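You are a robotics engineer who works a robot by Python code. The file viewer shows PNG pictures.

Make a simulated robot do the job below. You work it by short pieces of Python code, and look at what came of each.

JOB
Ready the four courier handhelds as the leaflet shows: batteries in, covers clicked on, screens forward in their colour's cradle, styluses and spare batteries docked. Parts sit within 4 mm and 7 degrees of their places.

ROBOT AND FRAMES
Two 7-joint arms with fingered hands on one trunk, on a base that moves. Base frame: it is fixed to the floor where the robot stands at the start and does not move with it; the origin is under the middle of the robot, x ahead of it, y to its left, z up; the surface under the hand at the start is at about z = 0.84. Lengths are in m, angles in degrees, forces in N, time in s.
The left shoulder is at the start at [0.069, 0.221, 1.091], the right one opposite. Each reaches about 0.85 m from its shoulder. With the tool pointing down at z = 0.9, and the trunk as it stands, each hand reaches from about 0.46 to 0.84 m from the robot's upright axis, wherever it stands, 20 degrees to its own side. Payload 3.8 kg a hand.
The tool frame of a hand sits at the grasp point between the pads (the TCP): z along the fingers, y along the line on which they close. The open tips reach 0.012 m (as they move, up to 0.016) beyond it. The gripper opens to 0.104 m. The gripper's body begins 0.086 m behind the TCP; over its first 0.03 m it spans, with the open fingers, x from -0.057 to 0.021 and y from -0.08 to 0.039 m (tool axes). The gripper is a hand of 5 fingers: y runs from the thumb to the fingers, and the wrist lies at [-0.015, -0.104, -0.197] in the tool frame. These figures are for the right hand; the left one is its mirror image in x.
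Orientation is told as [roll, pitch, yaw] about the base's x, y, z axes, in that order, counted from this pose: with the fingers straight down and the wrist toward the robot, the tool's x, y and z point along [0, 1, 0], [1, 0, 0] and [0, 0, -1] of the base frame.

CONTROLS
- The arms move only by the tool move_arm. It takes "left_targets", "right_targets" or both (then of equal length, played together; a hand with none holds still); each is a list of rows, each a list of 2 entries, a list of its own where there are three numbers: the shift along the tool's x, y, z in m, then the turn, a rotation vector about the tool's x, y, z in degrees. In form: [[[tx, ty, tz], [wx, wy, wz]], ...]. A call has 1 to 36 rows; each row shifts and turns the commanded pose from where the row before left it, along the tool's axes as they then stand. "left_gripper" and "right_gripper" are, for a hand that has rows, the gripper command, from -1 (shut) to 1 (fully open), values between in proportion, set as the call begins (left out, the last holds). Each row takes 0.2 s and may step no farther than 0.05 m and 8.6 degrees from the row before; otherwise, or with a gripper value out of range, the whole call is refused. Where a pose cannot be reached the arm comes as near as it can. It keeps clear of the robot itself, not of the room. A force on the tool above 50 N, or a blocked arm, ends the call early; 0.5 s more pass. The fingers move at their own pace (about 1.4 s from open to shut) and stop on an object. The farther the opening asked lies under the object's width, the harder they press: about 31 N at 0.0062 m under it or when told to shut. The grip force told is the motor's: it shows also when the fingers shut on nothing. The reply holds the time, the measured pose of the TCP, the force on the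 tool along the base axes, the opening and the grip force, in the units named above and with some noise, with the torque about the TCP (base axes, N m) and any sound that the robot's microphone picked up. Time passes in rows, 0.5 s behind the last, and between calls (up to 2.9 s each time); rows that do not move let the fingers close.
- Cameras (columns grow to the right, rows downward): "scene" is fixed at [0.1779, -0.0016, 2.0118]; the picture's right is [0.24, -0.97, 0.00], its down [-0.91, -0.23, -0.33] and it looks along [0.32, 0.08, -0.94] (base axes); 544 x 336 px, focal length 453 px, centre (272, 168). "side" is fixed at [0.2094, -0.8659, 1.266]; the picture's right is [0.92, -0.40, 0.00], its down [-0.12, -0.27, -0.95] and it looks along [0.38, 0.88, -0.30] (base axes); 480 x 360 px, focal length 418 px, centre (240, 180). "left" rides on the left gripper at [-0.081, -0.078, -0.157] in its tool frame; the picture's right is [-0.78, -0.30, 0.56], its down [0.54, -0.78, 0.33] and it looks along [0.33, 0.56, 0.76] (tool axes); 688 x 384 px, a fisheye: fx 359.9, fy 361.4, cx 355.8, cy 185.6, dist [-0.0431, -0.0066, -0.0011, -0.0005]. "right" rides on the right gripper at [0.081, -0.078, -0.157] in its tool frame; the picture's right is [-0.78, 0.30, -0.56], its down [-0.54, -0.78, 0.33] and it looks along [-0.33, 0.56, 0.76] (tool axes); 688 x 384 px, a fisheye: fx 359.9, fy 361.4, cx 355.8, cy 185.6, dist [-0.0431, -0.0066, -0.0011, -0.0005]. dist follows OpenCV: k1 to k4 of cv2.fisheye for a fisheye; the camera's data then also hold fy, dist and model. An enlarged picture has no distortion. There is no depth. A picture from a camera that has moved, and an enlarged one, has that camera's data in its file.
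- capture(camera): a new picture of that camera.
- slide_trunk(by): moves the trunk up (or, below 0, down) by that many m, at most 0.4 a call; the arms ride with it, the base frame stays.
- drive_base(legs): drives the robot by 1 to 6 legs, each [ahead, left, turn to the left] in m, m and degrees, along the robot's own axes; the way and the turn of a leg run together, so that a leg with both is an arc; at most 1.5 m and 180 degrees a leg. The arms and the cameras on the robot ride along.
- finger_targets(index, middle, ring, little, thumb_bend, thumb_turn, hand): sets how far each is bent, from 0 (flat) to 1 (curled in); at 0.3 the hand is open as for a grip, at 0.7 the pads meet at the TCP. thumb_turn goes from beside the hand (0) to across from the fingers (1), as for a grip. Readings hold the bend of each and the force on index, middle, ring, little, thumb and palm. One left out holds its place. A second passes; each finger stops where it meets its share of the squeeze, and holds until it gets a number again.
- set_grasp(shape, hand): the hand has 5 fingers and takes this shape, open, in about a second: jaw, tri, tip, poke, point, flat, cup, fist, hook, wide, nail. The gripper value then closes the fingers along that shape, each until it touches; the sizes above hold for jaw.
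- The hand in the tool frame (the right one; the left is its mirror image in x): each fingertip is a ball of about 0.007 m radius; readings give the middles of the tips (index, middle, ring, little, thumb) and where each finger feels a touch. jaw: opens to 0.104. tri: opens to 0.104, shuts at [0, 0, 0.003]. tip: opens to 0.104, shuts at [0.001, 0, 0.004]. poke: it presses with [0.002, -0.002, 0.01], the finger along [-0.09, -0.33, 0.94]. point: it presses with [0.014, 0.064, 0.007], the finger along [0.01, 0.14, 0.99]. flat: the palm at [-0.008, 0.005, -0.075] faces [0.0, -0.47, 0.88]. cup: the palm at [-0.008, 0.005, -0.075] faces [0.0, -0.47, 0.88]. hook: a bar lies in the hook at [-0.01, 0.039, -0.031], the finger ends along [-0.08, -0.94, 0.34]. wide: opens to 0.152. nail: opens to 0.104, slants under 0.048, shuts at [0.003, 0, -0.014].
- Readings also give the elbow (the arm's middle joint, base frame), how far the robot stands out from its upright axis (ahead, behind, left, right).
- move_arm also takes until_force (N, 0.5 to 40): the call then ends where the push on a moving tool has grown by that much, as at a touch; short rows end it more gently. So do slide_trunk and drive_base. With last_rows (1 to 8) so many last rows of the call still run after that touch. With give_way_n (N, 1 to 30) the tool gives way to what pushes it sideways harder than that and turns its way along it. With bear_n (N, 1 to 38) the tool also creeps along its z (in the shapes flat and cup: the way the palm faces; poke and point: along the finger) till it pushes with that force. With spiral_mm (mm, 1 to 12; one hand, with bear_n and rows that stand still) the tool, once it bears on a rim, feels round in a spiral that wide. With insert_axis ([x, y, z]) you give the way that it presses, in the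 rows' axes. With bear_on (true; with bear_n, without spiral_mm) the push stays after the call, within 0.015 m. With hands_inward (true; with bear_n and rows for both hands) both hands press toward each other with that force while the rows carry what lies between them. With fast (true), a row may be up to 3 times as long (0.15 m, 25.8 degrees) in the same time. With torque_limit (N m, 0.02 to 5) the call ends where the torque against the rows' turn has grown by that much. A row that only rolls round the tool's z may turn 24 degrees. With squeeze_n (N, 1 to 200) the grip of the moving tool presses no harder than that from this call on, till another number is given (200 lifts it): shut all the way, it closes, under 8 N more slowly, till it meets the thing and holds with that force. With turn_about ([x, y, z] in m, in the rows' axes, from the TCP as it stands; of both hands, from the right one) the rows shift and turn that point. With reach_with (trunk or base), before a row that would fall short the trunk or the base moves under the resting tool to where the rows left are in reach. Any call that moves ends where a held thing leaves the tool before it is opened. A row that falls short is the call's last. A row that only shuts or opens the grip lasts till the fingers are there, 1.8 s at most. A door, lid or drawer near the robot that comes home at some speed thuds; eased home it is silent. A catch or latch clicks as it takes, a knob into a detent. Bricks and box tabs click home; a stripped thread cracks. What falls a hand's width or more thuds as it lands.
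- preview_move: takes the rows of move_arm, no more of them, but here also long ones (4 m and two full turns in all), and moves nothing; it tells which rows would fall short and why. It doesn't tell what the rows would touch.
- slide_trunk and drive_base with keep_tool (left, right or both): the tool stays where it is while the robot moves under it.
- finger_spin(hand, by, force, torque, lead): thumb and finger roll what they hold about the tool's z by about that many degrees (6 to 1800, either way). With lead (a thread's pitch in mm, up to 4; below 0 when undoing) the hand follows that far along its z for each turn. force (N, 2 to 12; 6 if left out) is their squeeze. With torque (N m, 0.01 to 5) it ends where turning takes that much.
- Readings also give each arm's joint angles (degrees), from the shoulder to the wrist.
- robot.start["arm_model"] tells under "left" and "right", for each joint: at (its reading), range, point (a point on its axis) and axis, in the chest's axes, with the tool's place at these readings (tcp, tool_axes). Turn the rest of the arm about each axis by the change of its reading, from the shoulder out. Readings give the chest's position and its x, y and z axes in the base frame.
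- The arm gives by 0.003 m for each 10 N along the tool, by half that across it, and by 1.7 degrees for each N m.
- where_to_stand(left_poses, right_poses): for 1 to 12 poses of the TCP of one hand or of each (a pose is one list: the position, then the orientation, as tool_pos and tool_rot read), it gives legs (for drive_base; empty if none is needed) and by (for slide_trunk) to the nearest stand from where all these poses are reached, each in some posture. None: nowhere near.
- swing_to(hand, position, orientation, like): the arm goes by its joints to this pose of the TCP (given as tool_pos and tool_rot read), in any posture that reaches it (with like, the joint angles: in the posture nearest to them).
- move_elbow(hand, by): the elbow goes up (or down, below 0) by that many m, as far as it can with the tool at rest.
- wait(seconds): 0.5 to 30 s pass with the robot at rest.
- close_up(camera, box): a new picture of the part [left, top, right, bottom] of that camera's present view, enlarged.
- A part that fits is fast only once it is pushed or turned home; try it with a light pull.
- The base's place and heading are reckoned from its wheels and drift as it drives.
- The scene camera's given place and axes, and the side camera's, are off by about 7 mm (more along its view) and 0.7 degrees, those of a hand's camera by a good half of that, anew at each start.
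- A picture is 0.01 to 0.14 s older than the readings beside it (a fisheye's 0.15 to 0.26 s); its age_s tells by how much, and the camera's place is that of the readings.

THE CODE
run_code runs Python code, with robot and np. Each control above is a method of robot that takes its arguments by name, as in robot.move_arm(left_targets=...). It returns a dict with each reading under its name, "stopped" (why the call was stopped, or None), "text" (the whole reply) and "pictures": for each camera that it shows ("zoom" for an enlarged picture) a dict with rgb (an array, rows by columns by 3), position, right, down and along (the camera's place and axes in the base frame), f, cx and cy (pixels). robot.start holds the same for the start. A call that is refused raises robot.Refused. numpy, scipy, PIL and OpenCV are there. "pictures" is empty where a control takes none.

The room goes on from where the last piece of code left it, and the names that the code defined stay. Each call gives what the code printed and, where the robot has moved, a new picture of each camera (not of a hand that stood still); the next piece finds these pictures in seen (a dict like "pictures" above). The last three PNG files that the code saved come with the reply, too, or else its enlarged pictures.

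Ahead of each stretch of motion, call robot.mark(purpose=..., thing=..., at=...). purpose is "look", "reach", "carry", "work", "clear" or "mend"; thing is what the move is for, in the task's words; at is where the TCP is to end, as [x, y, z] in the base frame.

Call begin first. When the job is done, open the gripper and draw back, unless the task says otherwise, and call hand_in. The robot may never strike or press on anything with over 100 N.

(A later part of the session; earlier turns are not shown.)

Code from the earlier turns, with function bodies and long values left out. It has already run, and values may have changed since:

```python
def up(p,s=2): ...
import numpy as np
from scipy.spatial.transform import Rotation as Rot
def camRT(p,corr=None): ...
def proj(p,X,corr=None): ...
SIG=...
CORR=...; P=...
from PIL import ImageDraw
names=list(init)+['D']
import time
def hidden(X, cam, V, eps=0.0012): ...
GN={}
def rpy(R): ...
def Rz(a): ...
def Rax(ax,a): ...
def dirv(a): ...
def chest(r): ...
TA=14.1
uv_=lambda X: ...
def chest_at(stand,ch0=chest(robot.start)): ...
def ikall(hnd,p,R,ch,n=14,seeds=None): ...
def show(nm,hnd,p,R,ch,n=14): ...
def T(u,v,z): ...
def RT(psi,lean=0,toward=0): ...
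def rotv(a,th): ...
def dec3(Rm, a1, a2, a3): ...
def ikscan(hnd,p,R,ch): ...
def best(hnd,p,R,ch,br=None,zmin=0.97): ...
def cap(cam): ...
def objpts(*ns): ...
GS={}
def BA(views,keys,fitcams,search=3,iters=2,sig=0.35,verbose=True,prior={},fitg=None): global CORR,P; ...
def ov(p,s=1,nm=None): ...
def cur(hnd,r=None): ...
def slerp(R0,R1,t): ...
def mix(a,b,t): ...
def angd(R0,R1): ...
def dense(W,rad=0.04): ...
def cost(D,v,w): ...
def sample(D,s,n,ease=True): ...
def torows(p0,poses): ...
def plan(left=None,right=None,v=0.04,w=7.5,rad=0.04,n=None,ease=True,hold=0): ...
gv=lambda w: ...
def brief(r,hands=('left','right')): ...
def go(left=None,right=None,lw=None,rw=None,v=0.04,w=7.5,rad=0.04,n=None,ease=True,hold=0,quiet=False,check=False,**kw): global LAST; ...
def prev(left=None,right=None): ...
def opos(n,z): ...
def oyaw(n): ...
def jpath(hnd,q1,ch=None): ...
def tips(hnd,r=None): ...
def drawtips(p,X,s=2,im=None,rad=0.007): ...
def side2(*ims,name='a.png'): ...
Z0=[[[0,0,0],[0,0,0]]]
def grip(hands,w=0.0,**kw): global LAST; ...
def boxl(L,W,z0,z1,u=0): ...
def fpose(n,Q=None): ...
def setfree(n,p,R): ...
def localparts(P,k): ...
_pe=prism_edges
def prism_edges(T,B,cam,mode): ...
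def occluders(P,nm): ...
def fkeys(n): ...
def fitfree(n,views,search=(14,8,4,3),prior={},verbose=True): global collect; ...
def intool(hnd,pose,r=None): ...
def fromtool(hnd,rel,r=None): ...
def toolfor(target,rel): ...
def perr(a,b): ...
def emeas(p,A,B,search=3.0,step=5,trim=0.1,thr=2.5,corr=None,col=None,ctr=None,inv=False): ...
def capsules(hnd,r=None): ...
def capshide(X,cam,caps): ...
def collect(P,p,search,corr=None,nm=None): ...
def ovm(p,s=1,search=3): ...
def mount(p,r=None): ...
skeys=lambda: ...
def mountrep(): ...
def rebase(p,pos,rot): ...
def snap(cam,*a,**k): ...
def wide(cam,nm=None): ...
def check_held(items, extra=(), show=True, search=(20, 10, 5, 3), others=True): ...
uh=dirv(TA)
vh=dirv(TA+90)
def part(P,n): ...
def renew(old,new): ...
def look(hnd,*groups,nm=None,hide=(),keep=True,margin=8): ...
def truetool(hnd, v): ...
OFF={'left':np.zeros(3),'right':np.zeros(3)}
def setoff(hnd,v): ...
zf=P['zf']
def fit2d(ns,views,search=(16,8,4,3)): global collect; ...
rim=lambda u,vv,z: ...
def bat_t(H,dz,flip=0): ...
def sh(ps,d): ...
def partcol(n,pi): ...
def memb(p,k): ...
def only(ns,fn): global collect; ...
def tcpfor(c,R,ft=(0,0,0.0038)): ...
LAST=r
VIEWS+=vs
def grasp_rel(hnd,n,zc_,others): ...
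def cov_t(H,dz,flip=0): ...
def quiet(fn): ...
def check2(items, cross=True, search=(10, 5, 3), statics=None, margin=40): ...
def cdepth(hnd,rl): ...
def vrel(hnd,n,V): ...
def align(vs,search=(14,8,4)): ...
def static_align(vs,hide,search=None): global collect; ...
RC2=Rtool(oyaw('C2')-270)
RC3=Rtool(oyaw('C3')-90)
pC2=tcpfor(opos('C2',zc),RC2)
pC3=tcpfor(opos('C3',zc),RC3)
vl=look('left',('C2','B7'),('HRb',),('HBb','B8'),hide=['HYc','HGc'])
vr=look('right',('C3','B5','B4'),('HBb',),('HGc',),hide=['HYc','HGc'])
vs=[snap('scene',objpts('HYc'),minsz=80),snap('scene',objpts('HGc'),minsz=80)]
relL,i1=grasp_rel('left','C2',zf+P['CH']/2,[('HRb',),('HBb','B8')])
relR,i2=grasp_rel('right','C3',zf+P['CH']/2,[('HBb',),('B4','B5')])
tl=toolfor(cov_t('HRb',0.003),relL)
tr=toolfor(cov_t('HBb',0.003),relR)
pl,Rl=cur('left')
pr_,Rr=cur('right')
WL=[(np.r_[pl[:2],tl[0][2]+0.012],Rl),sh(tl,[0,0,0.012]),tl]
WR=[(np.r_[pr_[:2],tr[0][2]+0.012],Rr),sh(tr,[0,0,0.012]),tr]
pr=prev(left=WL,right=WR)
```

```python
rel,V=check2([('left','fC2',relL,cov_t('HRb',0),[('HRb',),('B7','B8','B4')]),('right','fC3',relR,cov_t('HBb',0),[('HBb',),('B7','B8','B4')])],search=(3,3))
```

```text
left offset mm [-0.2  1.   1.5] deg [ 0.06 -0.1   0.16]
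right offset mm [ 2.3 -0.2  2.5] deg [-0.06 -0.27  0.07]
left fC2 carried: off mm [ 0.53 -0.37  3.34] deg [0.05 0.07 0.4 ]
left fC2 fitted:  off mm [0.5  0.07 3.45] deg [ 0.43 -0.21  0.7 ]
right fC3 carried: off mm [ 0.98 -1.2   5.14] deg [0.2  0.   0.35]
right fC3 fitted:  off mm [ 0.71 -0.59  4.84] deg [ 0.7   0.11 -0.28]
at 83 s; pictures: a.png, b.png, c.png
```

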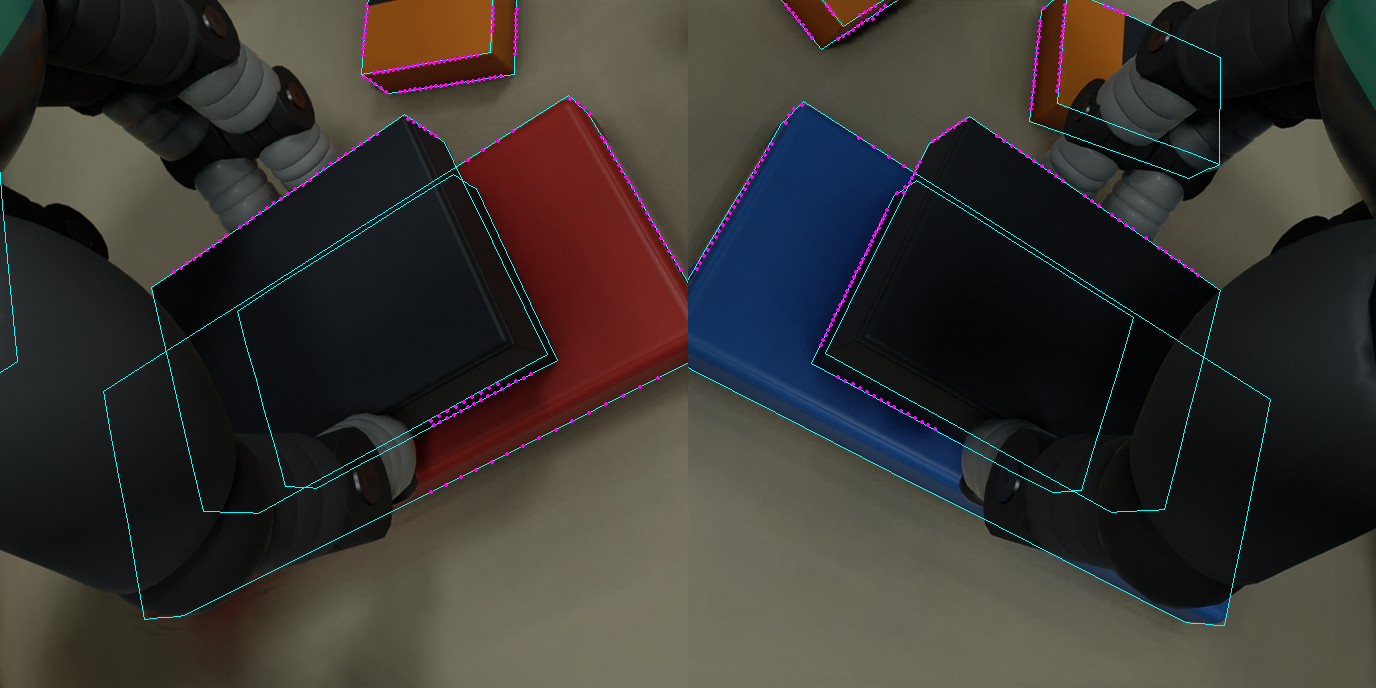

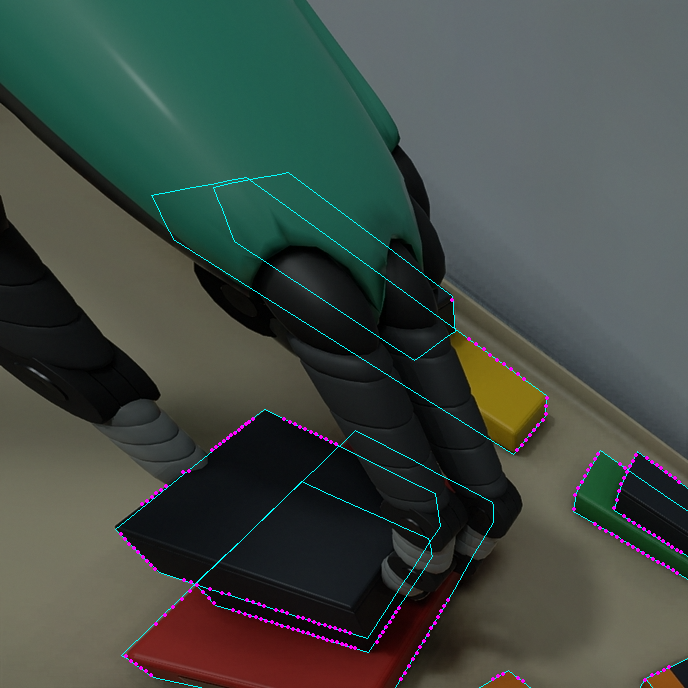

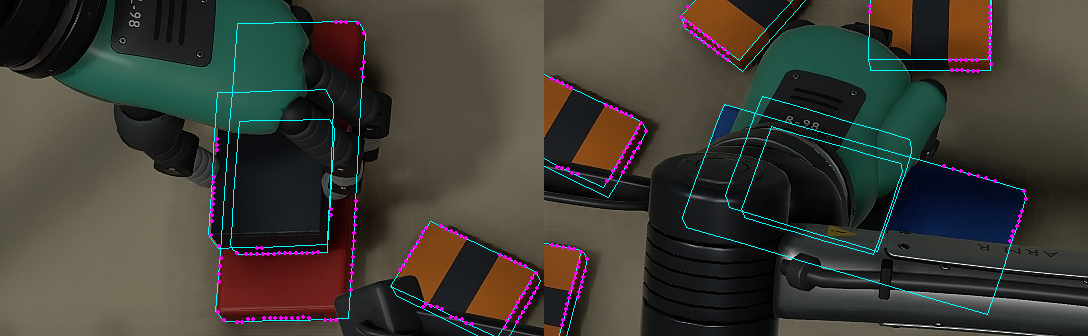

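```python
rL,rR=rel['left'],rel['right']
for hnd,rl,H,nm_ in(('left',rL,'HRb','red'),('right',rR,'HBb','blue')):
    W=[toolfor(cov_t(H,d),rl) for d in(0.002,-0.0195)]
    robot.mark(purpose='work',thing='cover of the %s handheld, pressed home'%nm_,at=toolfor(cov_t(H,-0.013),rl)[0].tolist())
    r=go(**{hnd:W},v=0.0022,rad=0.001,until_force=14)
    print(cdepth(hnd,rl))
```

```text
t 85.5 stopped: stopped in row 9 (left hand): the force on the tool changed by as much as was asked; the commanded pose now lies on the row's line, as far along as the tool got
  left [0.5532, 0.4261, 0.8855] [-0.7, -0.2, -75.6] F [-0.7, -0.2, -1.3] T [0.01, 0.02, 0.03] w 0.0413 g 20.6 ff [9.5, 9.8, 0.0, 0.0, 19.1, 0.1] q [93, 53, -79, 97, 112, -68, -48]
  >> left joints allow a turn about the tool's z of: [130.0, -200.0] / stopped in row 9 (left hand): the force on the tool changed by as much as was asked; the commanded pose now lies on the row's line, as far along as the tool got
-2.9
t 87.7 stopped: stopped in row 8 (right hand): the force on the tool changed by as much as was asked; the commanded pose now lies on the row's line, as far along as the tool got
  right [0.5299, 0.2143, 0.8859] [-0.2, -0.4, -3.0] F [0.0, 0.3, 2.9] T [-0.03, -0.06, 0.03] w 0.0404 g 20.3 ff [9.8, 10.0, 0.0, 0.1, 18.9, 0.1] q [92, 41, -82, 130, 48, -103, 97]
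  >> right joints allow a turn about the tool's z of: [80.0, -260.0] / stopped in row 8 (right hand): the force on the tool changed by as much as was asked; the commanded pose now lies on the row's line, as far along as the tool got
0.4
at 88 s; pictures: scene, right, left, side
```

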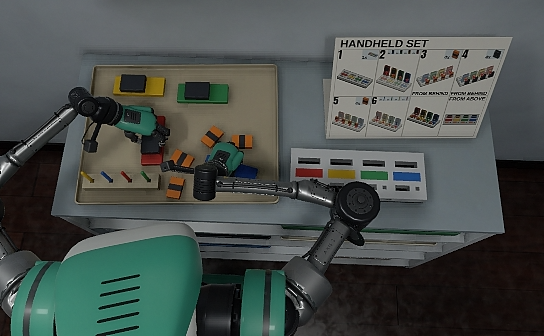

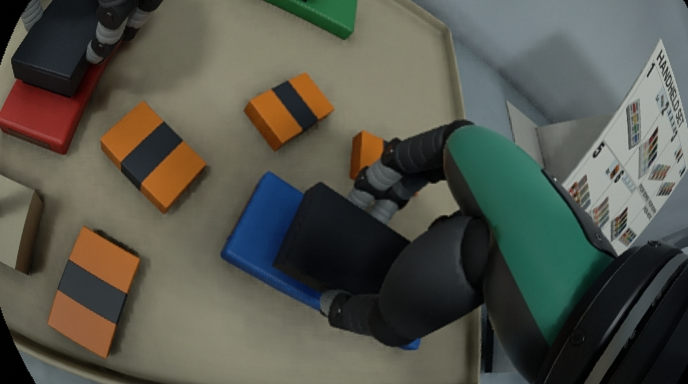

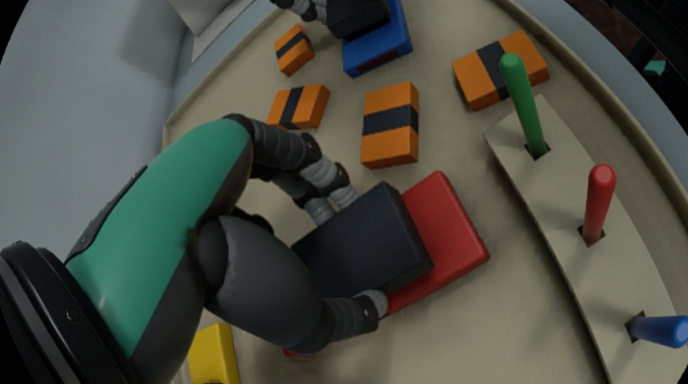

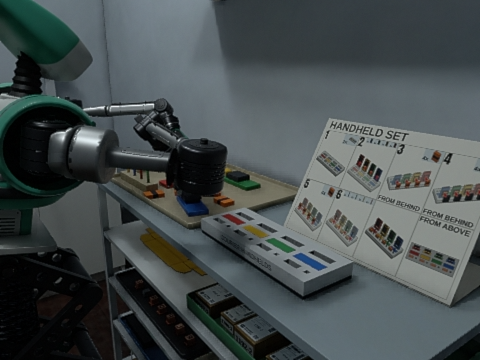

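```python
rel,V=check2([('left','fC2',relL,cov_t('HRb',0),[('HRb',),('B7','B8','B4')]),('right','fC3',relR,cov_t('HBb',0),[('HBb',),('B7','B8','B4')])],search=(3,3))
print(LAST['left_contact_force'],LAST['left_wrist_torque'])
```

```text
left offset mm [ 1.8 -0.  -0.3] deg [ 0.04  0.15 -0.15]
right offset mm [ 1.3 -0.  -1.8] deg [-0.05 -0.24  0.  ]
left fC2 carried: off mm [ 0.48 -0.47 -4.57] deg [-0.23  0.56 -0.62]
left fC2 fitted:  off mm [ 0.08 -0.46 -4.57] deg [-1.08  0.36  0.4 ]
right fC3 carried: off mm [ 0.7   0.52 -3.64] deg [-0.03 -0.86  0.28]
right fC3 fitted:  off mm [-0.27  0.57 -3.38] deg [-0.31 -1.02  0.11]
[0.5, 0.2, 0.4] [0.01, 0.03, -0.02]
at 88 s; pictures: a.png, b.png, c.png
```

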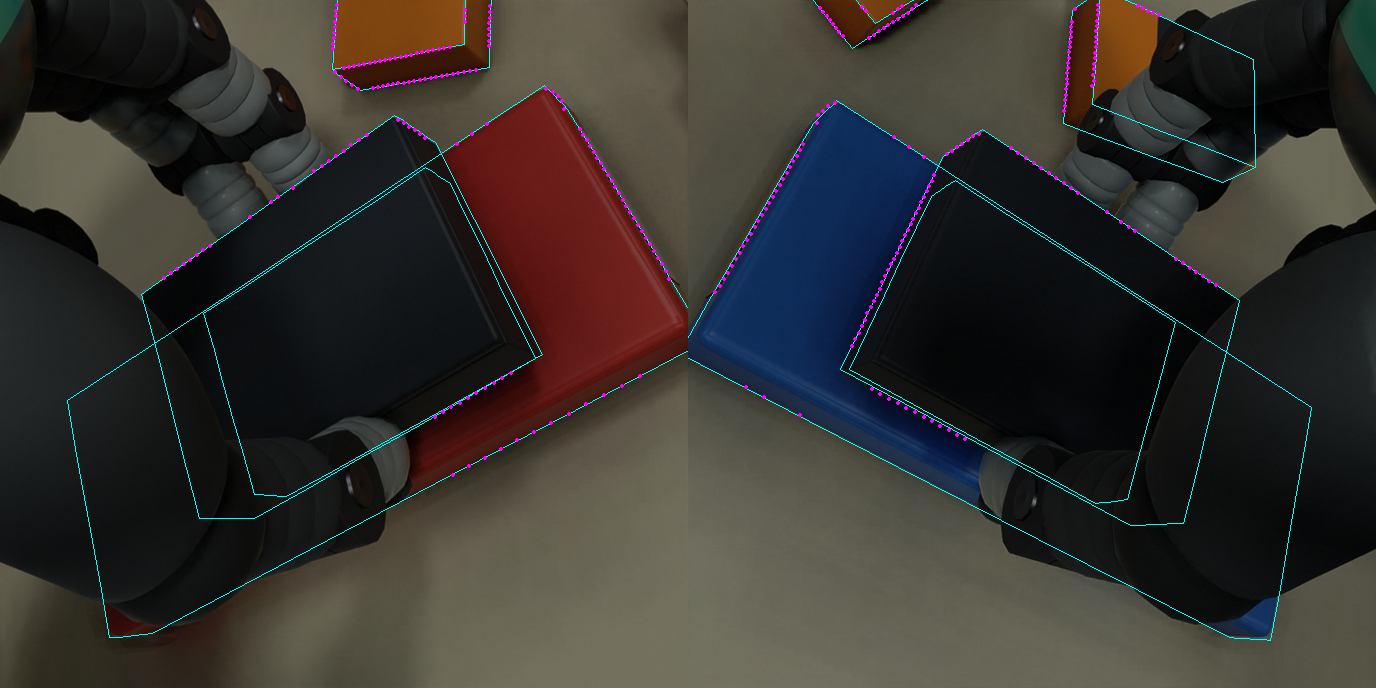

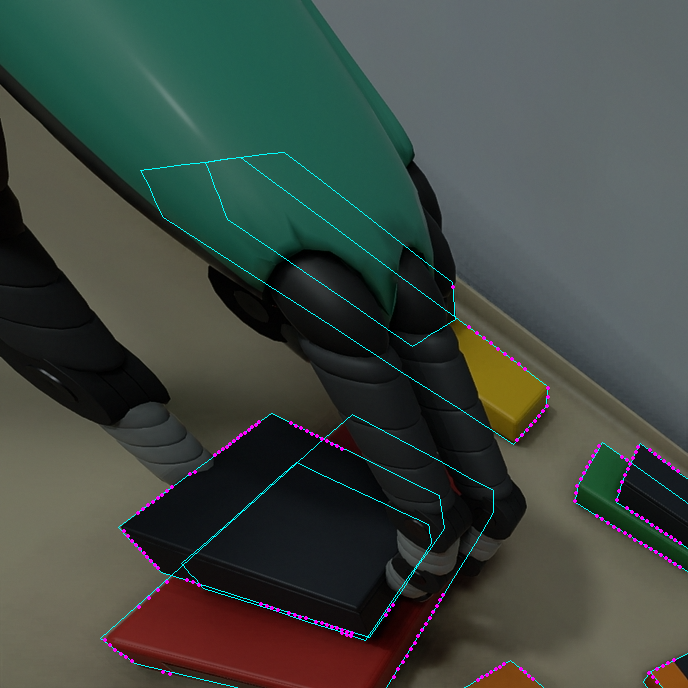

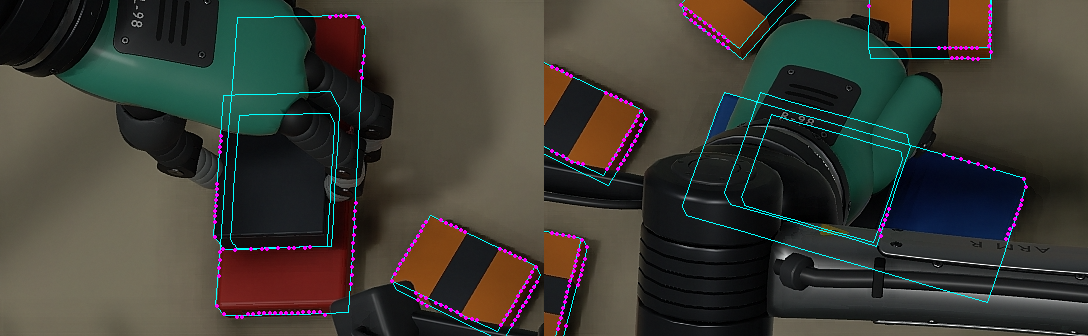

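```python
p,R=cur('left')
robot.mark(purpose='work',thing='cover of the red handheld, pressed home',at=(p-[0,0,0.009]).tolist())
r=go(left=[(p-[0,0,0.016],R)],v=0.002,ease=False,until_force=16); print((cur('left')[0]-p)*1000)
p,R=cur('right')
robot.mark(purpose='work',thing='cover of the blue handheld, pressed home',at=(p-[0,0,0.011]).tolist())
r=robot.move_arm(right_targets=Z0*2,bear_n=13,spiral_mm=2); LAST=r; brief(r,['right']); print((cur('right')[0]-p)*1000)
```

```text
t 89.6 stopped: None
  left [0.5523, 0.4261, 0.875] [-0.4, -0.6, -75.6] F [0.3, 2.1, 11.9] T [0.03, 0.02, 0.03] w 0.0411 g 19.7 ff [10.0, 10.0, 0.1, 0.0, 21.2, 0.0] q [91, 53, -79, 97, 112, -67, -49]
  >> left joints allow a turn about the tool's z of: [130.0, -200.0] / heard: snap
[ -0.5   0.1 -10.7]
t 94.0 stopped: stopped in row 2 (right hand): it sank and bears again, or is held from two sides; the commanded pose is now the measured one
  right [0.5311, 0.2128, 0.8743] [-0.8, 1.6, -3.8] F [-0.8, -0.4, 3.8] T [-0.03, -0.16, 0.07] w 0.0406 g 20.0 ff [9.3, 8.8, 0.0, 0.1, 18.9, 0.0] q [90, 40, -82, 129, 48, -103, 96]
  >> right joints allow a turn about the tool's z of: [80.0, -250.0] / the right tool went since the first touch: [0.0028, 0.0005, -0.0107] / heard: snap / stopped in row 2 (right hand): it sank and bears again, or is held from two sides; the commanded pose is now the measured one
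[  2.   -0.5 -11.7]
at 94 s; pictures: scene, right, left, side
```

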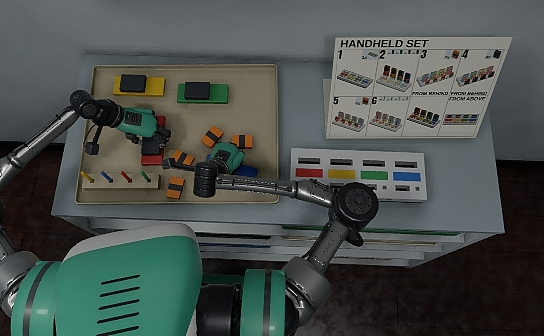

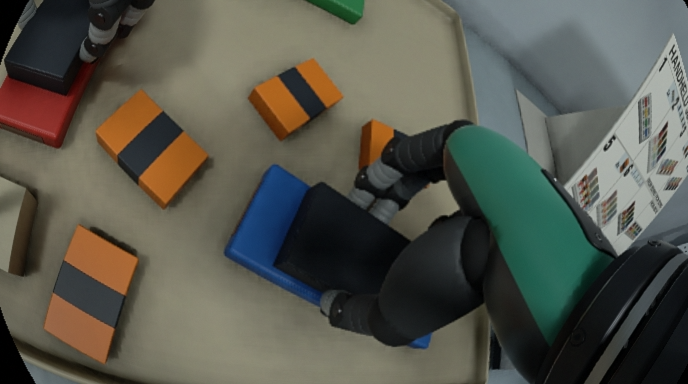

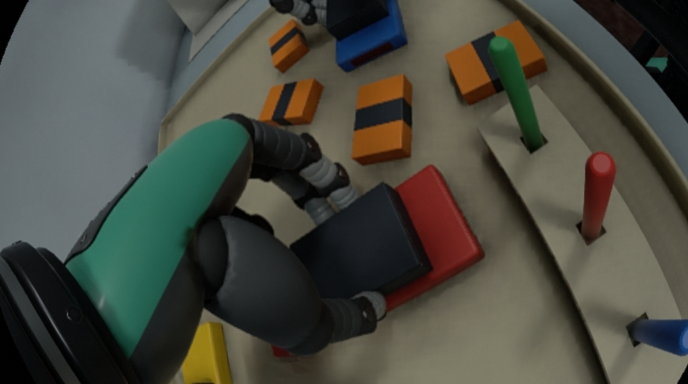

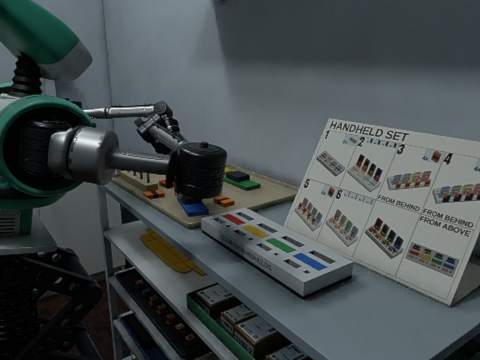

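```python
renew('HRb','HRc'); renew('HBb','HBc')
ch=chest(LAST)
# handheld frame: x=U (top end), z=N (back), origin mid body
def HRmat(U,N):
    U=np.array(U,float); N=np.array(N,float); U/=np.linalg.norm(U); N=N-U*(N@U); N/=np.linalg.norm(N); return np.array([U,np.cross(N,U),N]).T
def G(xv,zv,p):
    xv=np.array(xv,float); zv=np.array(zv,float); return np.array(p,float),np.array([xv,np.cross(zv,xv),zv]).T
GLp=G([1,0,0],[0,0,-1],[0.014,0,0.0225])   # left, little finger to the top end
GLm=G([-1,0,0],[0,0,-1],[0.014,0,0.0225])  # left, index to the top end (red)
GLl=G([0,-1,0],[0,0,-1],[0.014,0,0.0225]); 
if GLl[1][0,1]>0: GLl=G([0,1,0],[0,0,-1],[0.014,0,0.0225])
def Gy(yv,zv,p): yv=np.array(yv,float); zv=np.array(zv,float); return np.array(p,float),np.array([np.cross(yv,zv),yv,zv]).T
GRt=Gy([0,0,1],[-1,0,0],[0.062,0,0])      # right from the top, fingers on the back
GRw=Gy([0,-1,0],[-1,0,0],[0.062,0,0])
def app(ps,g): return ps[0]+ps[1]@g[0],ps[1]@g[1]
Hd=(T(0.58,-0.27,0.95),HRmat([0,0,1],dirv(11.5))); print(rpy(app(Hd,GRt)[1]),rpy(app(Hd,GRw)[1]))
def near(hnd,ps,qref,zmin=0.98):
    o=ikscan(hnd,*ps,ch)
    if o is None: return -99,999,None
    Q,mg,el=o; ok=(el[:,2]>zmin)&(Q[:,0]>20)&(Q[:,2]<30)&(mg>0)
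    if not ok.any(): return -99,999,None
    d=np.abs(Q-qref).max(1)+0.3*np.abs(Q-qref).sum(1)+3*np.maximum(0,30-mg); i=np.argmin(np.where(ok,d,1e9)); return mg[i],d[i],Q[i]
qLp=np.array([100,45,-85,75,70,-65,35.]); qRt=np.array([100,90,-80,105,85,-70,10.]); qRw=np.array([90,80,-80,70,125,-75,-70.])
t0=time.time(); out=[]
for az in range(0,360,22):
  for tilt,td in[(0,0)]+[(t,d) for t in(30,55) for d in range(0,360,45)]:
    Rh=Rz(TA)@Rax(np.cross([0,0,1],dirv(td)),tilt)@HRmat([0,0,1],dirv(az))
    for pos in[(0.58,0.15,1.02),(0.68,0.12,1.02),(0.56,0.26,1.06),(0.6,0.02,1.02)]:
        ps=(T(*pos),Rh)
        for gl,GL in(('p',GLp),):
            tl=app(ps,GL); wl=tl[0]+tl[1]@[0.015,-0.104,-0.197]; cl=tl[0]+tl[1]@[-0.081,-0.078,-0.157]
            if min(wl[2],cl[2])<0.92: continue
            mL,dL,qL=near('left',tl,qLp)
            if mL<8: continue
            for gr,GR,qr in(('t',GRt,qRt),('w',GRw,qRw)):
                tr=app(ps,GR); mR,dR,qR=near('right',tr,qr)
                if mR>8: out.append((dL+dR,gl,gr,az,tilt,td,pos,round(mL),round(mR),np.round(qL).astype(int).tolist(),np.round(qR).astype(int).tolist()))
out.sort(key=lambda o:o[0]); print(time.time()-t0)
for gr in 'tw':
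    for o in [o for o in out if o[2]==gr][:9]: print(round(o[0]),*o[1:])
```

```text
[ 0.   0.  11.5] [  0.    0.  101.5]
1.7257311344146729
319 p t 110 30 180 (0.6, 0.02, 1.02) 39 28 [97, 41, -90, 105, -15, 39, -22] [100, 59, -55, 116, 111, -83, -60]
325 p t 110 30 180 (0.58, 0.15, 1.02) 30 27 [94, 64, -86, 114, -14, 52, -25] [106, 40, -62, 117, 101, -78, -41]
328 p t 88 30 135 (0.6, 0.02, 1.02) 36 30 [94, 24, -91, 72, -1, 79, -37] [127, 49, -83, 114, 104, -83, -30]
329 p t 88 55 180 (0.68, 0.12, 1.02) 23 13 [97, 36, -76, 76, 140, -81, 149] [109, 57, -80, 131, 64, -46, -22]
333 p t 110 30 180 (0.68, 0.12, 1.02) 54 34 [100, 46, -93, 88, -9, 60, -29] [104, 36, -63, 97, 101, -81, -58]
337 p t 88 0 0 (0.6, 0.02, 1.02) 37 29 [98, 24, -90, 72, -3, 78, -3] [115, 51, -76, 92, 126, -86, -41]
339 p t 110 0 0 (0.58, 0.15, 1.02) 34 30 [93, 62, -86, 110, -4, 56, -3] [118, 30, -81, 84, 133, -85, -51]
339 p t 88 0 0 (0.58, 0.15, 1.02) 30 40 [99, 45, -93, 86, -1, 85, -5] [119, 36, -80, 95, 123, -75, -27]
340 p t 132 30 180 (0.6, 0.02, 1.02) 24 29 [81, 45, -83, 120, -6, 9, -40] [124, 56, -83, 109, 124, -86, -83]
319 p w 88 55 180 (0.68, 0.12, 1.02) 23 30 [97, 36, -76, 76, 140, -81, 149] [134, 29, -96, 105, 102, -85, -106]
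337 p w 66 55 180 (0.68, 0.12, 1.02) 15 33 [117, 19, -101, 53, 149, -100, 141] [121, 36, -83, 110, 96, -82, -90]
358 p w 110 55 180 (0.68, 0.12, 1.02) 23 26 [78, 45, -64, 93, 141, -59, 146] [144, 20, -108, 103, 106, -87, -121]
359 p w 88 55 180 (0.58, 0.15, 1.02) 18 24 [104, 56, -86, 106, 146, -69, 152] [134, 27, -88, 120, 105, -89, -88]
367 p w 110 55 180 (0.6, 0.02, 1.02) 36 16 [102, 42, -95, 108, -20, 32, -41] [140, 46, -97, 128, 102, -98, -118]
367 p w 88 55 225 (0.58, 0.15, 1.02) 33 24 [119, 42, -88, 101, -44, 82, 21] [107, 55, -69, 120, 122, -76, -125]
370 p w 88 30 225 (0.58, 0.15, 1.02) 32 23 [107, 45, -85, 94, -28, 83, 11] [130, 35, -92, 95, 139, -92, -123]
373 p w 66 55 180 (0.56, 0.26, 1.06) 14 31 [127, 56, -99, 95, 150, -100, 149] [139, 13, -84, 108, 107, -79, -66]
374 p w 88 55 225 (0.6, 0.02, 1.02) 39 27 [131, 16, -105, 82, -30, 72, 15] [97, 70, -59, 113, 127, -88, -143]
at 94 s; pictures: none, as the robot has not moved
```

```python
qLm=np.array([85,45,-70,95,90,-60,-30.]); qLq=np.array([95,45,-88,95,0,60,-5.]); qRt=np.array([110,50,-72,105,110,-75,-30.])
for lab,GL,ql in(('red',GLm,qLm),('others',GLp,qLq)):
    out=[]
    for az in(70,80,90,100,110):
      for tilt in(0,12):
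        Rh=Rz(TA)@Rax(np.cross([0,0,1],dirv(180)),tilt)@HRmat([0,0,1],dirv(az))
        for u_ in(0.58,0.62,0.66):
          for v_ in(0.0,0.05,0.1,0.15):
            ps=(T(u_,v_,1.0),Rh); mL,dL,qL=near('left',app(ps,GL),ql); mR,dR,qR=near('right',app(ps,GRt),qRt)
            if min(mL,mR)>10: out.append((-min(mL,mR)+0.05*(dL+dR),az,tilt,u_,v_,round(mL),round(mR),np.round(qL).astype(int).tolist(),np.round(qR).astype(int).tolist()))
    out.sort(key=lambda o:o[0]); print(lab)
    for o in out[:6]+[o for o in out if o[2]==0][:3]: print(*o[1:])
```

```text
red
80 12 0.66 0.0 43 39 [78, 35, -79, 101, 106, 6, 43] [108, 55, -71, 97, 113, -76, -42]
80 12 0.66 0.05 39 42 [86, 44, -88, 105, 80, 11, 76] [110, 49, -73, 98, 110, -73, -35]
70 0 0.62 0.0 37 34 [75, 36, -74, 103, 127, -8, 32] [109, 55, -71, 97, 114, -81, -26]
80 12 0.66 0.1 36 45 [101, 51, -106, 108, 75, 22, 88] [111, 43, -75, 97, 108, -70, -30]
70 0 0.58 0.0 32 35 [82, 40, -83, 112, 116, 0, 47] [108, 61, -69, 107, 115, -80, -22]
80 12 0.62 0.05 30 37 [74, 47, -77, 114, 110, 7, 39] [109, 55, -71, 107, 110, -73, -31]
70 0 0.62 0.0 37 34 [75, 36, -74, 103, 127, -8, 32] [109, 55, -71, 97, 114, -81, -26]
70 0 0.58 0.0 32 35 [82, 40, -83, 112, 116, 0, 47] [108, 61, -69, 107, 115, -80, -22]
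80 0 0.66 0.1 29 34 [70, 51, -68, 109, 135, -7, 26] [109, 35, -72, 82, 113, -81, -31]
others
100 12 0.58 0.15 43 39 [93, 56, -87, 101, -10, 68, -12] [112, 39, -73, 105, 115, -75, -37]
100 12 0.58 0.1 44 37 [98, 49, -92, 100, -7, 62, -13] [111, 47, -72, 107, 117, -78, -42]
100 12 0.62 0.15 42 37 [94, 50, -87, 90, -10, 73, -12] [109, 34, -71, 95, 112, -78, -42]
90 12 0.62 0.05 37 38 [95, 28, -86, 74, -13, 78, -9] [110, 52, -72, 103, 115, -77, -42]
100 12 0.66 0.15 36 36 [95, 43, -88, 78, -9, 79, -13] [111, 30, -73, 85, 113, -79, -48]
100 12 0.58 0.05 46 34 [97, 41, -91, 98, -8, 57, -12] [109, 54, -70, 108, 120, -81, -47]
90 0 0.58 0.1 37 33 [96, 40, -92, 86, -3, 78, -6] [108, 42, -69, 98, 118, -82, -31]
100 0 0.58 0.15 45 32 [92, 55, -87, 99, -5, 70, -5] [110, 33, -72, 92, 121, -83, -38]
90 0 0.58 0.05 41 32 [96, 33, -91, 83, -3, 74, -5] [110, 50, -72, 99, 123, -83, -37]
at 94 s; pictures: none, as the robot has not moved
```

```python
def handcaps(hnd,ps,w=None):
    r={hnd+'_tool_pos':ps[0],hnd+'_tool_rot':rpy(ps[1]),hnd+'_fingertips':np.array(LAST[hnd+'_fingertips'])}
    if w is not None: ft=r[hnd+'_fingertips']; ft[:2,1]=w/2+0.007; ft[4,1]=-w/2-0.008
    C=capsules(hnd,r); sx=1 if hnd=='right' else -1; f=lambda *x:ps[0]+ps[1]@np.array(x)
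    return C+[(f(sx*0.081,-0.078,-0.165),f(sx*0.081,-0.078,-0.166),0.033),(f(sx*0.081,-0.078,-0.165),f(0,-0.085,-0.17),0.015),(f(-sx*0.015,-0.104,-0.197),f(-sx*0.015,-0.1041,-0.197),0.058)]
def capdist(A,B):
    t=np.linspace(0,1,6)[:,None]; pa=np.vstack([a+t*(b-a) for a,b,r in A]); ra=np.repeat([r for a,b,r in A],6); pb=np.vstack([a+t*(b-a) for a,b,r in B]); rb=np.repeat([r for a,b,r in B],6)
    return (np.linalg.norm(pa[:,None]-pb[None],axis=2)-ra[:,None]-rb[None]).min()
def hhcaps(ps): 
    f=lambda *x:ps[0]+ps[1]@np.array(x); return [(f(-0.064,y,0),f(0.064,y,0),0.009) for y in(-0.02,0,0.02)]+[(f(-0.012,y,0.016),f(0.04,y,0.016),0.009) for y in(-0.016,0,0.016)]
STY={'G':T(0.532,0.2775,0.939),'R':T(0.532,0.3275,0.939),'B':T(0.532,0.3775,0.939),'Y':T(0.532,0.4275,0.939)}
def stycaps(): return [(p,p-[0,0,0.07],0.004) for p in STY.values()]
def playback(a,hnd):
    out=[cur(hnd)]
    for t_,w_ in a[hnd+'_targets']: p,R=out[-1]; out.append((p+R@t_,R@Rot.from_rotvec(w_,degrees=True).as_matrix()))
    return out
def inv(g): return -g[1].T@g[0],g[1].T
def clear(a,held=None,w={}):
    L=playback(a,'left') if 'left_targets' in a else None; R_=playback(a,'right') if 'right_targets' in a else None
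    n=len(L or R_); L=L or [cur('left')]*n; R_=R_ or [cur('right')]*n; rows=[]
    for l,r_ in zip(L,R_):
        A=handcaps('left',l,w.get('left')); B=handcaps('right',r_,w.get('right'))
        if held: (A if held[0]=='left' else B).extend(hhcaps(app(l if held[0]=='left' else r_,held[1])))
        rows.append((capdist(A,B),capdist(A+B,stycaps()),min(min(x[2],y[2])-rr for x,y,rr in A+B)))
    rows=np.array(rows); print('rows',n-1,'hands',(rows[:,0]*1000).round().astype(int).tolist(),'\n styluses min %.0f'%(rows[:,1].min()*1000),'lowest',(rows[:,2]).round(3).tolist())
for az in(45,55,65):
    ps=(T(0.59,0.03,1.0),Rz(TA)@HRmat([0,0,1],dirv(az))); print(az,near('left',app(ps,GLm),qLm),near('right',app(ps,GRt),qRt))
HO=(T(0.59,0.03,1.0),Rz(TA)@HRmat([0,0,1],dirv(55)))
def hpose(n): return opos(n,zf+P['HH']/2)-P['Ho']*dirv(oyaw(n)),Rz(oyaw(n))
relH=intool('left',hpose('HRc')); print(relH[0],inv(GLm)[0])
tl=toolfor(HO,relH); tr=app(HO,GRt)
WL=[sh(cur('left'),[0,0,0.05]),(cur('left')[0]+[0,0,0.11]+0.03*uh-0.03*vh,slerp(cur('left')[1],tl[1],0.15)),tl]
WR=[sh(cur('right'),[0,0,0.05]),(tr[0]+[0,0,0.03]-0.07*vh,slerp(cur('right')[1],tr[1],0.7)),sh(tr,[0,0,0.06])]
a=plan(WL,WR,rad=0.03); clear(a,('left',relH),{'right':0.06}); print(robot.preview_move(**a)['text'])
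```

```text
45 (np.float64(11.268921046606806), np.float64(163.4112474945494), array([ 76.2755,  29.9275, -69.3613,  84.8355, 152.7311, -45.5362,   6.4946])) (np.float64(29.40868347330455), np.float64(66.95270326040527), array([115.3816,  59.4672, -75.7089, 114.5913, 100.6654, -73.8677,  11.2261]))
55 (np.float64(9.93388402824047), np.float64(170.05903241986), array([ 76.3129,  37.103 , -72.7588,  96.8253, 154.0661, -29.4211,   6.8353])) (np.float64(32.83192507216688), np.float64(44.28403161772261), array([110.1555,  58.1385, -70.4844, 111.1681, 105.091 , -75.792 ,  -0.9381]))
65 (np.float64(21.679023076449027), np.float64(129.70941395191815), array([ 73.3089,  41.7107, -72.024 , 107.3376, 142.321 , -14.4563,  17.5451])) (np.float64(36.707338661598925), np.float64(25.7422554775793), array([111.0207,  57.0319, -72.2633, 107.2927, 111.6852, -76.4203, -13.363 ]))
[ 0.0163 -0.0004  0.0233] [0.014  0.     0.0225]
rows 17 hands [99, 98, 102, 128, 132, 127, 119, 110, 103, 96, 90, 85, 71, 52, 34, 33, 42, 47] 
 styluses min 48 lowest [0.845, 0.864, 0.897, 0.919, 0.929, 0.929, 0.924, 0.92, 0.917, 0.914, 0.913, 0.912, 0.913, 0.914, 0.917, 0.921, 0.925, 0.927]
every row is in reach
left fingertips at the last pose, as now bent (base frame): [[0.599, 0.181, 1.022], [0.599, 0.181, 1.005], [0.593, 0.257, 0.988], [0.594, 0.263, 0.976], [0.545, 0.203, 1.013]]
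right fingertips at the last pose, as now bent (base frame): [[0.569, 0.203, 1.116], [0.586, 0.197, 1.116], [0.59, 0.161, 1.186], [0.601, 0.156, 1.191], [0.557, 0.146, 1.117]]
at 94 s; pictures: scene, side
```

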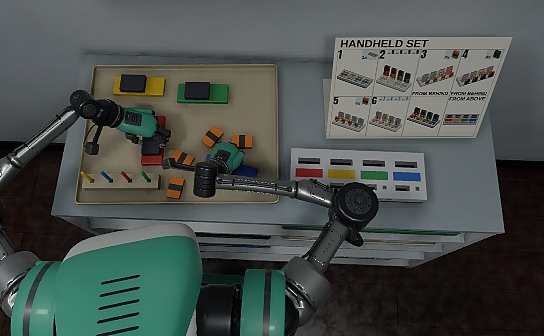

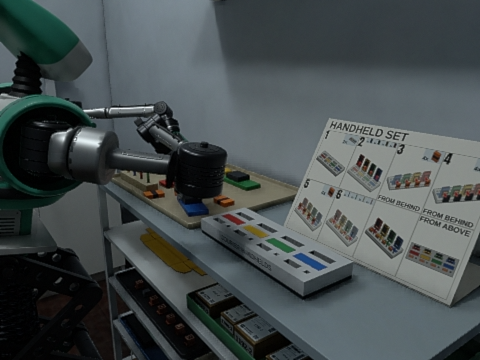

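```python
robot.mark(purpose='clear',thing='cover of the blue handheld',at=(cur('right')[0]+[0,0,0.05]).tolist())
r=grip(['right'],0.060)
HO=(T(0.59,0.03,1.0),Rz(TA)@HRmat([0,0,1],dirv(62)))
tl=sh(toolfor(HO,relH),[0,0,0.005]); tr=app(HO,GRt)
WL=[sh(cur('left'),[0,0,0.055]),(cur('left')[0]+[0,0,0.115]+0.03*uh-0.03*vh,slerp(cur('left')[1],tl[1],0.15)),tl]
WR=[sh(cur('right'),[0,0,0.05]),(tr[0]+[0,0,0.04]-0.07*vh,slerp(cur('right')[1],tr[1],0.7)),sh(tr,[0,0,0.055])]
pr=robot.preview_move(**plan(WL,WR,rad=0.03)); assert 'every row' in pr['text']
robot.mark(purpose='carry',thing='red handheld, upright to the right hand',at=tl[0].tolist())
r=go(WL,WR,rad=0.03,hold=2)
names.remove('HRc')
```

```text
t 95.9 stopped: None
  right [0.5316, 0.2128, 0.8744] [-0.8, 1.4, -3.9] F [-0.1, -1.0, -0.8] T [0.01, -0.04, -0.03] w 0.0602 g 0.1 ff [0.1, 0.0, 0.0, 0.1, 0.0, 0.1] q [90, 40, -82, 129, 48, -103, 96]
  >> right joints allow a turn about the tool's z of: [80.0, -250.0]
t 100.0 stopped: None
  left [0.5719, 0.1947, 1.0204] [-90.5, -0.6, -13.5] F [1.1, -0.5, -2.0] T [0.03, -0.02, -0.01] w 0.0406 g 20.0 ff [9.7, 10.1, 0.1, 0.0, 19.8, 0.0] q [70, 39, -67, 105, 138, -20, 20]
  right [0.5692, 0.1741, 1.1156] [0.5, 0.3, 76.2] F [-0.3, 0.0, 0.5] T [-0.01, 0.01, 0.0] w 0.0603 g 0.0 ff [0.1, 0.0, 0.0, 0.0, 0.1, 0.0] q [103, 48, -52, 101, 105, -91, -6]
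  >> left joints allow a turn about the tool's z of: [130.0, -150.0] / right joints allow a turn about the tool's z of: [180.0, -80.0]
at 100 s; pictures: scene, right, left, side
```

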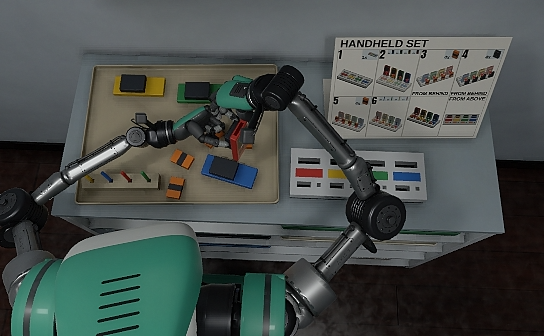

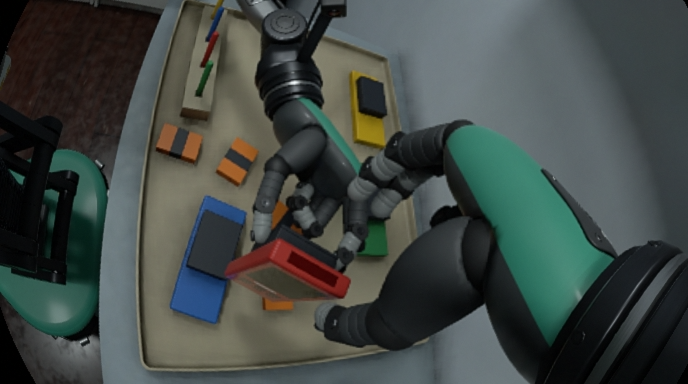

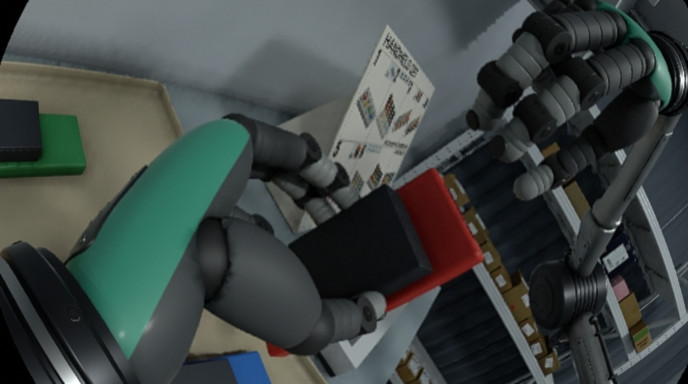

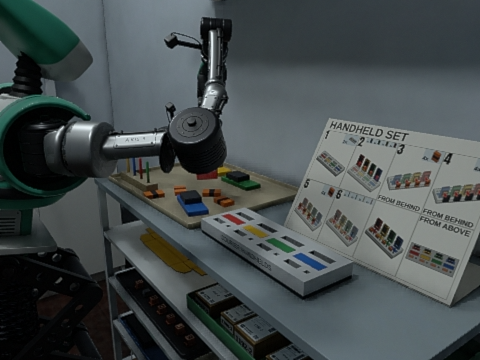

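```python
P.update(RL=0.143,RW=0.057,RH=0.015,Rr=0.003,Rz=0.0004,Cz0=0.008)
def rbox(P,zc=0.0,u=0.0): r=P['Rr']; return boxl(P['RL']-2*r,P['RW']-2*r,zc-P['RH']/2+r,zc+P['RH']/2-r,u=u)
_lp=localparts
def localparts(P,k):
    out=_lp(P,k)
    if k=='H': out[0]=(rbox(P,P['Rz']),'round')
    return out
_part2=part
def part(P,n):
    out=_part2(P,n)
    if n[0]=='H': out[2]=(rbox(P,P['zf']+P['HH']/2+P['Rz'],-P['Ho'])@Rz(np.degrees(P[n+'a'])).T+[P[n+'x'],P[n+'y'],0],'round')
    return out
def grow(V,r):
    c=V.mean(0); ax=np.array([V[0]-V[1],V[0]-V[3],V[0]-V[4]]); ax/=np.linalg.norm(ax,axis=1)[:,None]; return V+np.sign((V-c)@ax.T)@ax*r
def occluders(P,nm): return [(n,pi,grow(V,P['Rr']*0.8) if mode=='round' else V) for n in nm if n!='D' for pi,(V,mode) in enumerate(part(P,n)) if mode not in('inner','band')]
def edgeoff(V,i,j,cam):
    m=np.cross(V[j]-V[i],V[i]-cam); m/=np.linalg.norm(m); return m*np.sign(m@(V[i]-V.mean(0)))
def collect(P,p,search,corr=None,nm=None):
    Rc,cam=camRT(p,corr); M=[]; occ=occluders(P,p['names']); H,W=p['rgb'].shape[:2]
    for n in (nm or p['names']):
        for pi,(V,mode) in enumerate(part(P,n)):
            if ((V-cam)@Rc[:,2]).min()<0.02: continue
            q=proj(p,V,corr)
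            if q[:,0].max()<0 or q[:,1].max()<0 or q[:,0].min()>W or q[:,1].min()>H: continue
            sil=_pe(V[:4],V[4:],cam,'sil'); col=partcol(n,pi)
            for i,j in (sil if mode=='round' else prism_edges(V[:4],V[4:],cam,mode)):
                kw=dict(col=col,ctr=V.mean(0)) if col else {}; o=np.zeros(3)
                if mode=='all' and (i,j) not in sil:
                    if search>5: continue
                    kw={}
                if mode=='top' and col: kw=dict(col=col,ctr=V[:4].mean(0))
                if mode=='inner': kw=dict(col='black',ctr=V[:4].mean(0) if i<4 else V[4:].mean(0),inv=True)
                if mode=='band': kw=dict(col='orange',ctr=(V[i]+V[j])/2+(np.dot(V[i]-V.mean(0),V[1]-V[0]))*(V[1]-V[0])/np.sum((V[1]-V[0])**2)*2)
                if mode=='round': o=edgeoff(V,i,j,cam)
                m=emeas(p,V[i]+o*P['Rr'],V[j]+o*P['Rr'],search,corr=corr,trim=0.2 if mode=='inner' else 0.05 if mode=='round' else 0.1,**kw)
                if m is None: continue
                t,uv,nn=m; X=V[i]+t[:,None]*(V[j]-V[i])+o*P['Rr']; ok=np.ones(len(t),bool)
                for on,opi,OV in occ:
                    if on==n and (mode in('inner','band') or opi==pi): continue
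                    ok&=~hidden(X,cam,OV,-0.001 if on!=n else 0.0012)
                if p.get('caps') and ok.any(): ok&=~capshide(X,cam,p['caps'])
                if ok.sum()<1: continue
                M.append((n,pi,i,j,t[ok],uv[ok],nn[ok],o))
    return M
def BA(views,keys,fitcams,search=3,iters=2,sig=0.35,verbose=True,prior={},fitg=None):
    global P,CORR
    if fitg is None: fitg=bool(fitcams)
    def cc(p,C,G): return C if p.get('grp') not in G else {p['cam']:C[p['cam']]+G[p['grp']]}
    for it in range(iters):
        sr=search[it] if isinstance(search,(list,tuple)) else search
        MS=[collect(P,p,sr,corr=cc(p,CORR,GN)) for p in views]
        used=sorted({m[0] for M in MS for m in M}); idx={}; k=0
        if not used: print('no edges'); return {}
        for n in used:
            for pi,_ in enumerate(part(P,n)): idx[n,pi]=k; k+=8
        data=[]
        for p,M in zip(views,MS):
            if not M: continue
            cat=lambda f:np.concatenate([f(m) for m in M])
            data.append((p,cat(lambda m:np.full(len(m[4]),idx[m[0],m[1]]+m[2])),cat(lambda m:np.full(len(m[4]),idx[m[0],m[1]]+m[3])),cat(lambda m:m[4]),cat(lambda m:m[5]),cat(lambda m:m[6]),cat(lambda m:np.tile(m[7],(len(m[4]),1)))))
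        grps=sorted({p['grp'] for p in views if p.get('grp')}) if fitg else []
        nk=len(keys); x0=np.r_[[P[k] for k in keys],np.concatenate([CORR[c] for c in fitcams]+[GN.get(g,np.zeros(6)) for g in grps]+[np.zeros(0)])]
        def un(x):
            Q=dict(P); Q.update(zip(keys,x[:nk])); C=dict(CORR)
            for i,c in enumerate(fitcams): C[c]=x[nk+6*i:nk+6*i+6]
            G=dict(GN); G.update({g:x[nk+6*len(fitcams)+6*i:][:6] for i,g in enumerate(grps)})
            return Q,C,G
        wk=np.array([0.02 if k[-1]!='a' else 0.3 for k in keys])
        def f(x,only=None,base=None,V=None):
            Q,C,G=un(x); r=[]
            if V is None: V=np.vstack([v for n in used for v,_ in part(Q,n)])
            for di,(p,I,J,t,uv,nn,o) in enumerate(data):
                if only is not None and only not in (p['cam'],p.get('grp')): r.append(base[di]); continue
                r.append(((proj(p,V[I]+t[:,None]*(V[J]-V[I])+o*Q['Rr'],cc(p,C,G))-uv)*nn).sum(1)/(sig*p.get('sig',1)))
            pr=[C[c]/SIG[c] for c in fitcams]+[G[g]/(GS.get(g,1)*np.r_[[0.00025]*3,[np.radians(0.06)]*3]) for g in grps]+[(x[:nk]-x0[:nk])/wk]+[np.array([(Q[k]-v[0])/v[1] for k,v in prior.items()])]
            return np.concatenate(r),np.concatenate(pr),r,V
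        x=x0.copy(); r0,p0,rl,V0=f(x); Jm=np.zeros((len(r0)+len(p0),len(x))); own=[None]*nk+[c for c in list(fitcams)+grps for _ in range(6)]
        for i in range(len(x)):
            xx=x.copy(); xx[i]+=1e-5; a,b,_,_=f(xx,own[i],rl,V0 if own[i] is not None else None); Jm[:,i]=np.r_[a-r0,b-p0]/1e-5
        for k in range(14):
            a,b,_,_=f(x); cs=1.5*max(1,(sr/3)**2*0.6**k); w=np.r_[0.4/np.sqrt(1+(a/cs)**2),np.ones(len(b))]
            Jw=Jm*w[:,None]; dx=-np.linalg.solve(Jw.T@Jw,Jw.T@(np.r_[a,b]*w)); x+=dx
        P,CORR,G=un(x); GN.update(G); cov=np.linalg.inv(Jw.T@Jw)
        if verbose and (it==iters-1 or verbose>1): print('it',it,'n',len(a),'median px %.3f'%(np.median(np.abs(a))*sig),'inl %.2f'%np.mean(np.abs(a)<2))
    return dict(zip(keys+[(c,i) for c in fitcams for i in range(6)],np.sqrt(np.diag(cov))))
def overlay(p,parts,s=2,corr=None,col=(0,255,255)):
    im=up(p,s); d=ImageDraw.Draw(im); Rc,cam=camRT(p,corr)
    for V,mode in parts:
        for i,j in (_pe(V[:4],V[4:],cam,'sil') if mode=='round' else prism_edges(V[:4],V[4:],cam,mode)):
            X=V[i]+np.linspace(0,1,6)[:,None]*(V[j]-V[i])+(edgeoff(V,i,j,cam)*P['Rr'] if mode=='round' else 0)
            if ((X-cam)@Rc[:,2]).min()<0.01: continue
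            d.line([tuple(q) for q in proj(p,X,corr)*s-0.5],fill=col,width=1)
    return im
hn=[k[:-1] for k in P if k[0]=='H' and k[-1]=='x']
sd=only(hn,lambda:BA(VIEWS,['RL','RW','RH','Rr','Rz'],[],search=3,iters=2,fitg=False)); print({k:round(P[k]*1000,2) for k in('RL','RW','RH','Rr','Rz','HH')})
vs=snap('scene',objpts('HBc'),minsz=80); vr=look('right',('HBc','B7','B8'),('HYc','HGc'),hide=['HBc']); setoff('right',vr[0]); fit2d(['HBc'],[vs,vr[0]],search=(6,3))
setfree('fHR',*fromtool('left',relH)); nm=names+['fHR']
vv=[snap('left',objpts('fHR'),nm=nm,margin=15),snap('right',objpts('fHR'),nm=nm,margin=15),snap('scene',objpts('fHR'),nm=nm,minsz=56)]
ps=fitfree('fHR',vv[1:],search=(16,8,4,3)); print(perr(ps,fromtool('left',relH)),perr(ps,HO))
side2(ovm(vv[0]),ovm(vv[1])); ovm(vv[2]).save('b.png')
```

```text
it 1 n 10921 median px 0.205 inl 0.86
{'RL': np.float64(144.59), 'RW': np.float64(57.64), 'RH': np.float64(15.78), 'Rr': np.float64(2.59), 'Rz': np.float64(-0.21), 'HH': np.float64(15.86)}
it 3 n 421 median px 0.264 inl 0.88
('right', 100.0) [0.0098 0.8512 0.2218] [ 0.0001 -0.0937 -0.0653]
right offset mm [ 0.2 -0.7 -0.6] deg [-0.06  0.05  0.08]
it 1 n 299 median px 0.253 inl 0.92
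HBc uv [0.5681 0.0782] psi 72.29
it 3 n 195 median px 0.554 inl 0.57
(array([ 1.2715,  0.02  , -0.2915]), array([ 2.9615, -1.312 ,  0.4078])) (array([ 2.557 , -0.8873,  4.0425]), array([ 2.7764, -1.2446,  0.4053]))
at 100 s; pictures: a.png, b.png
```

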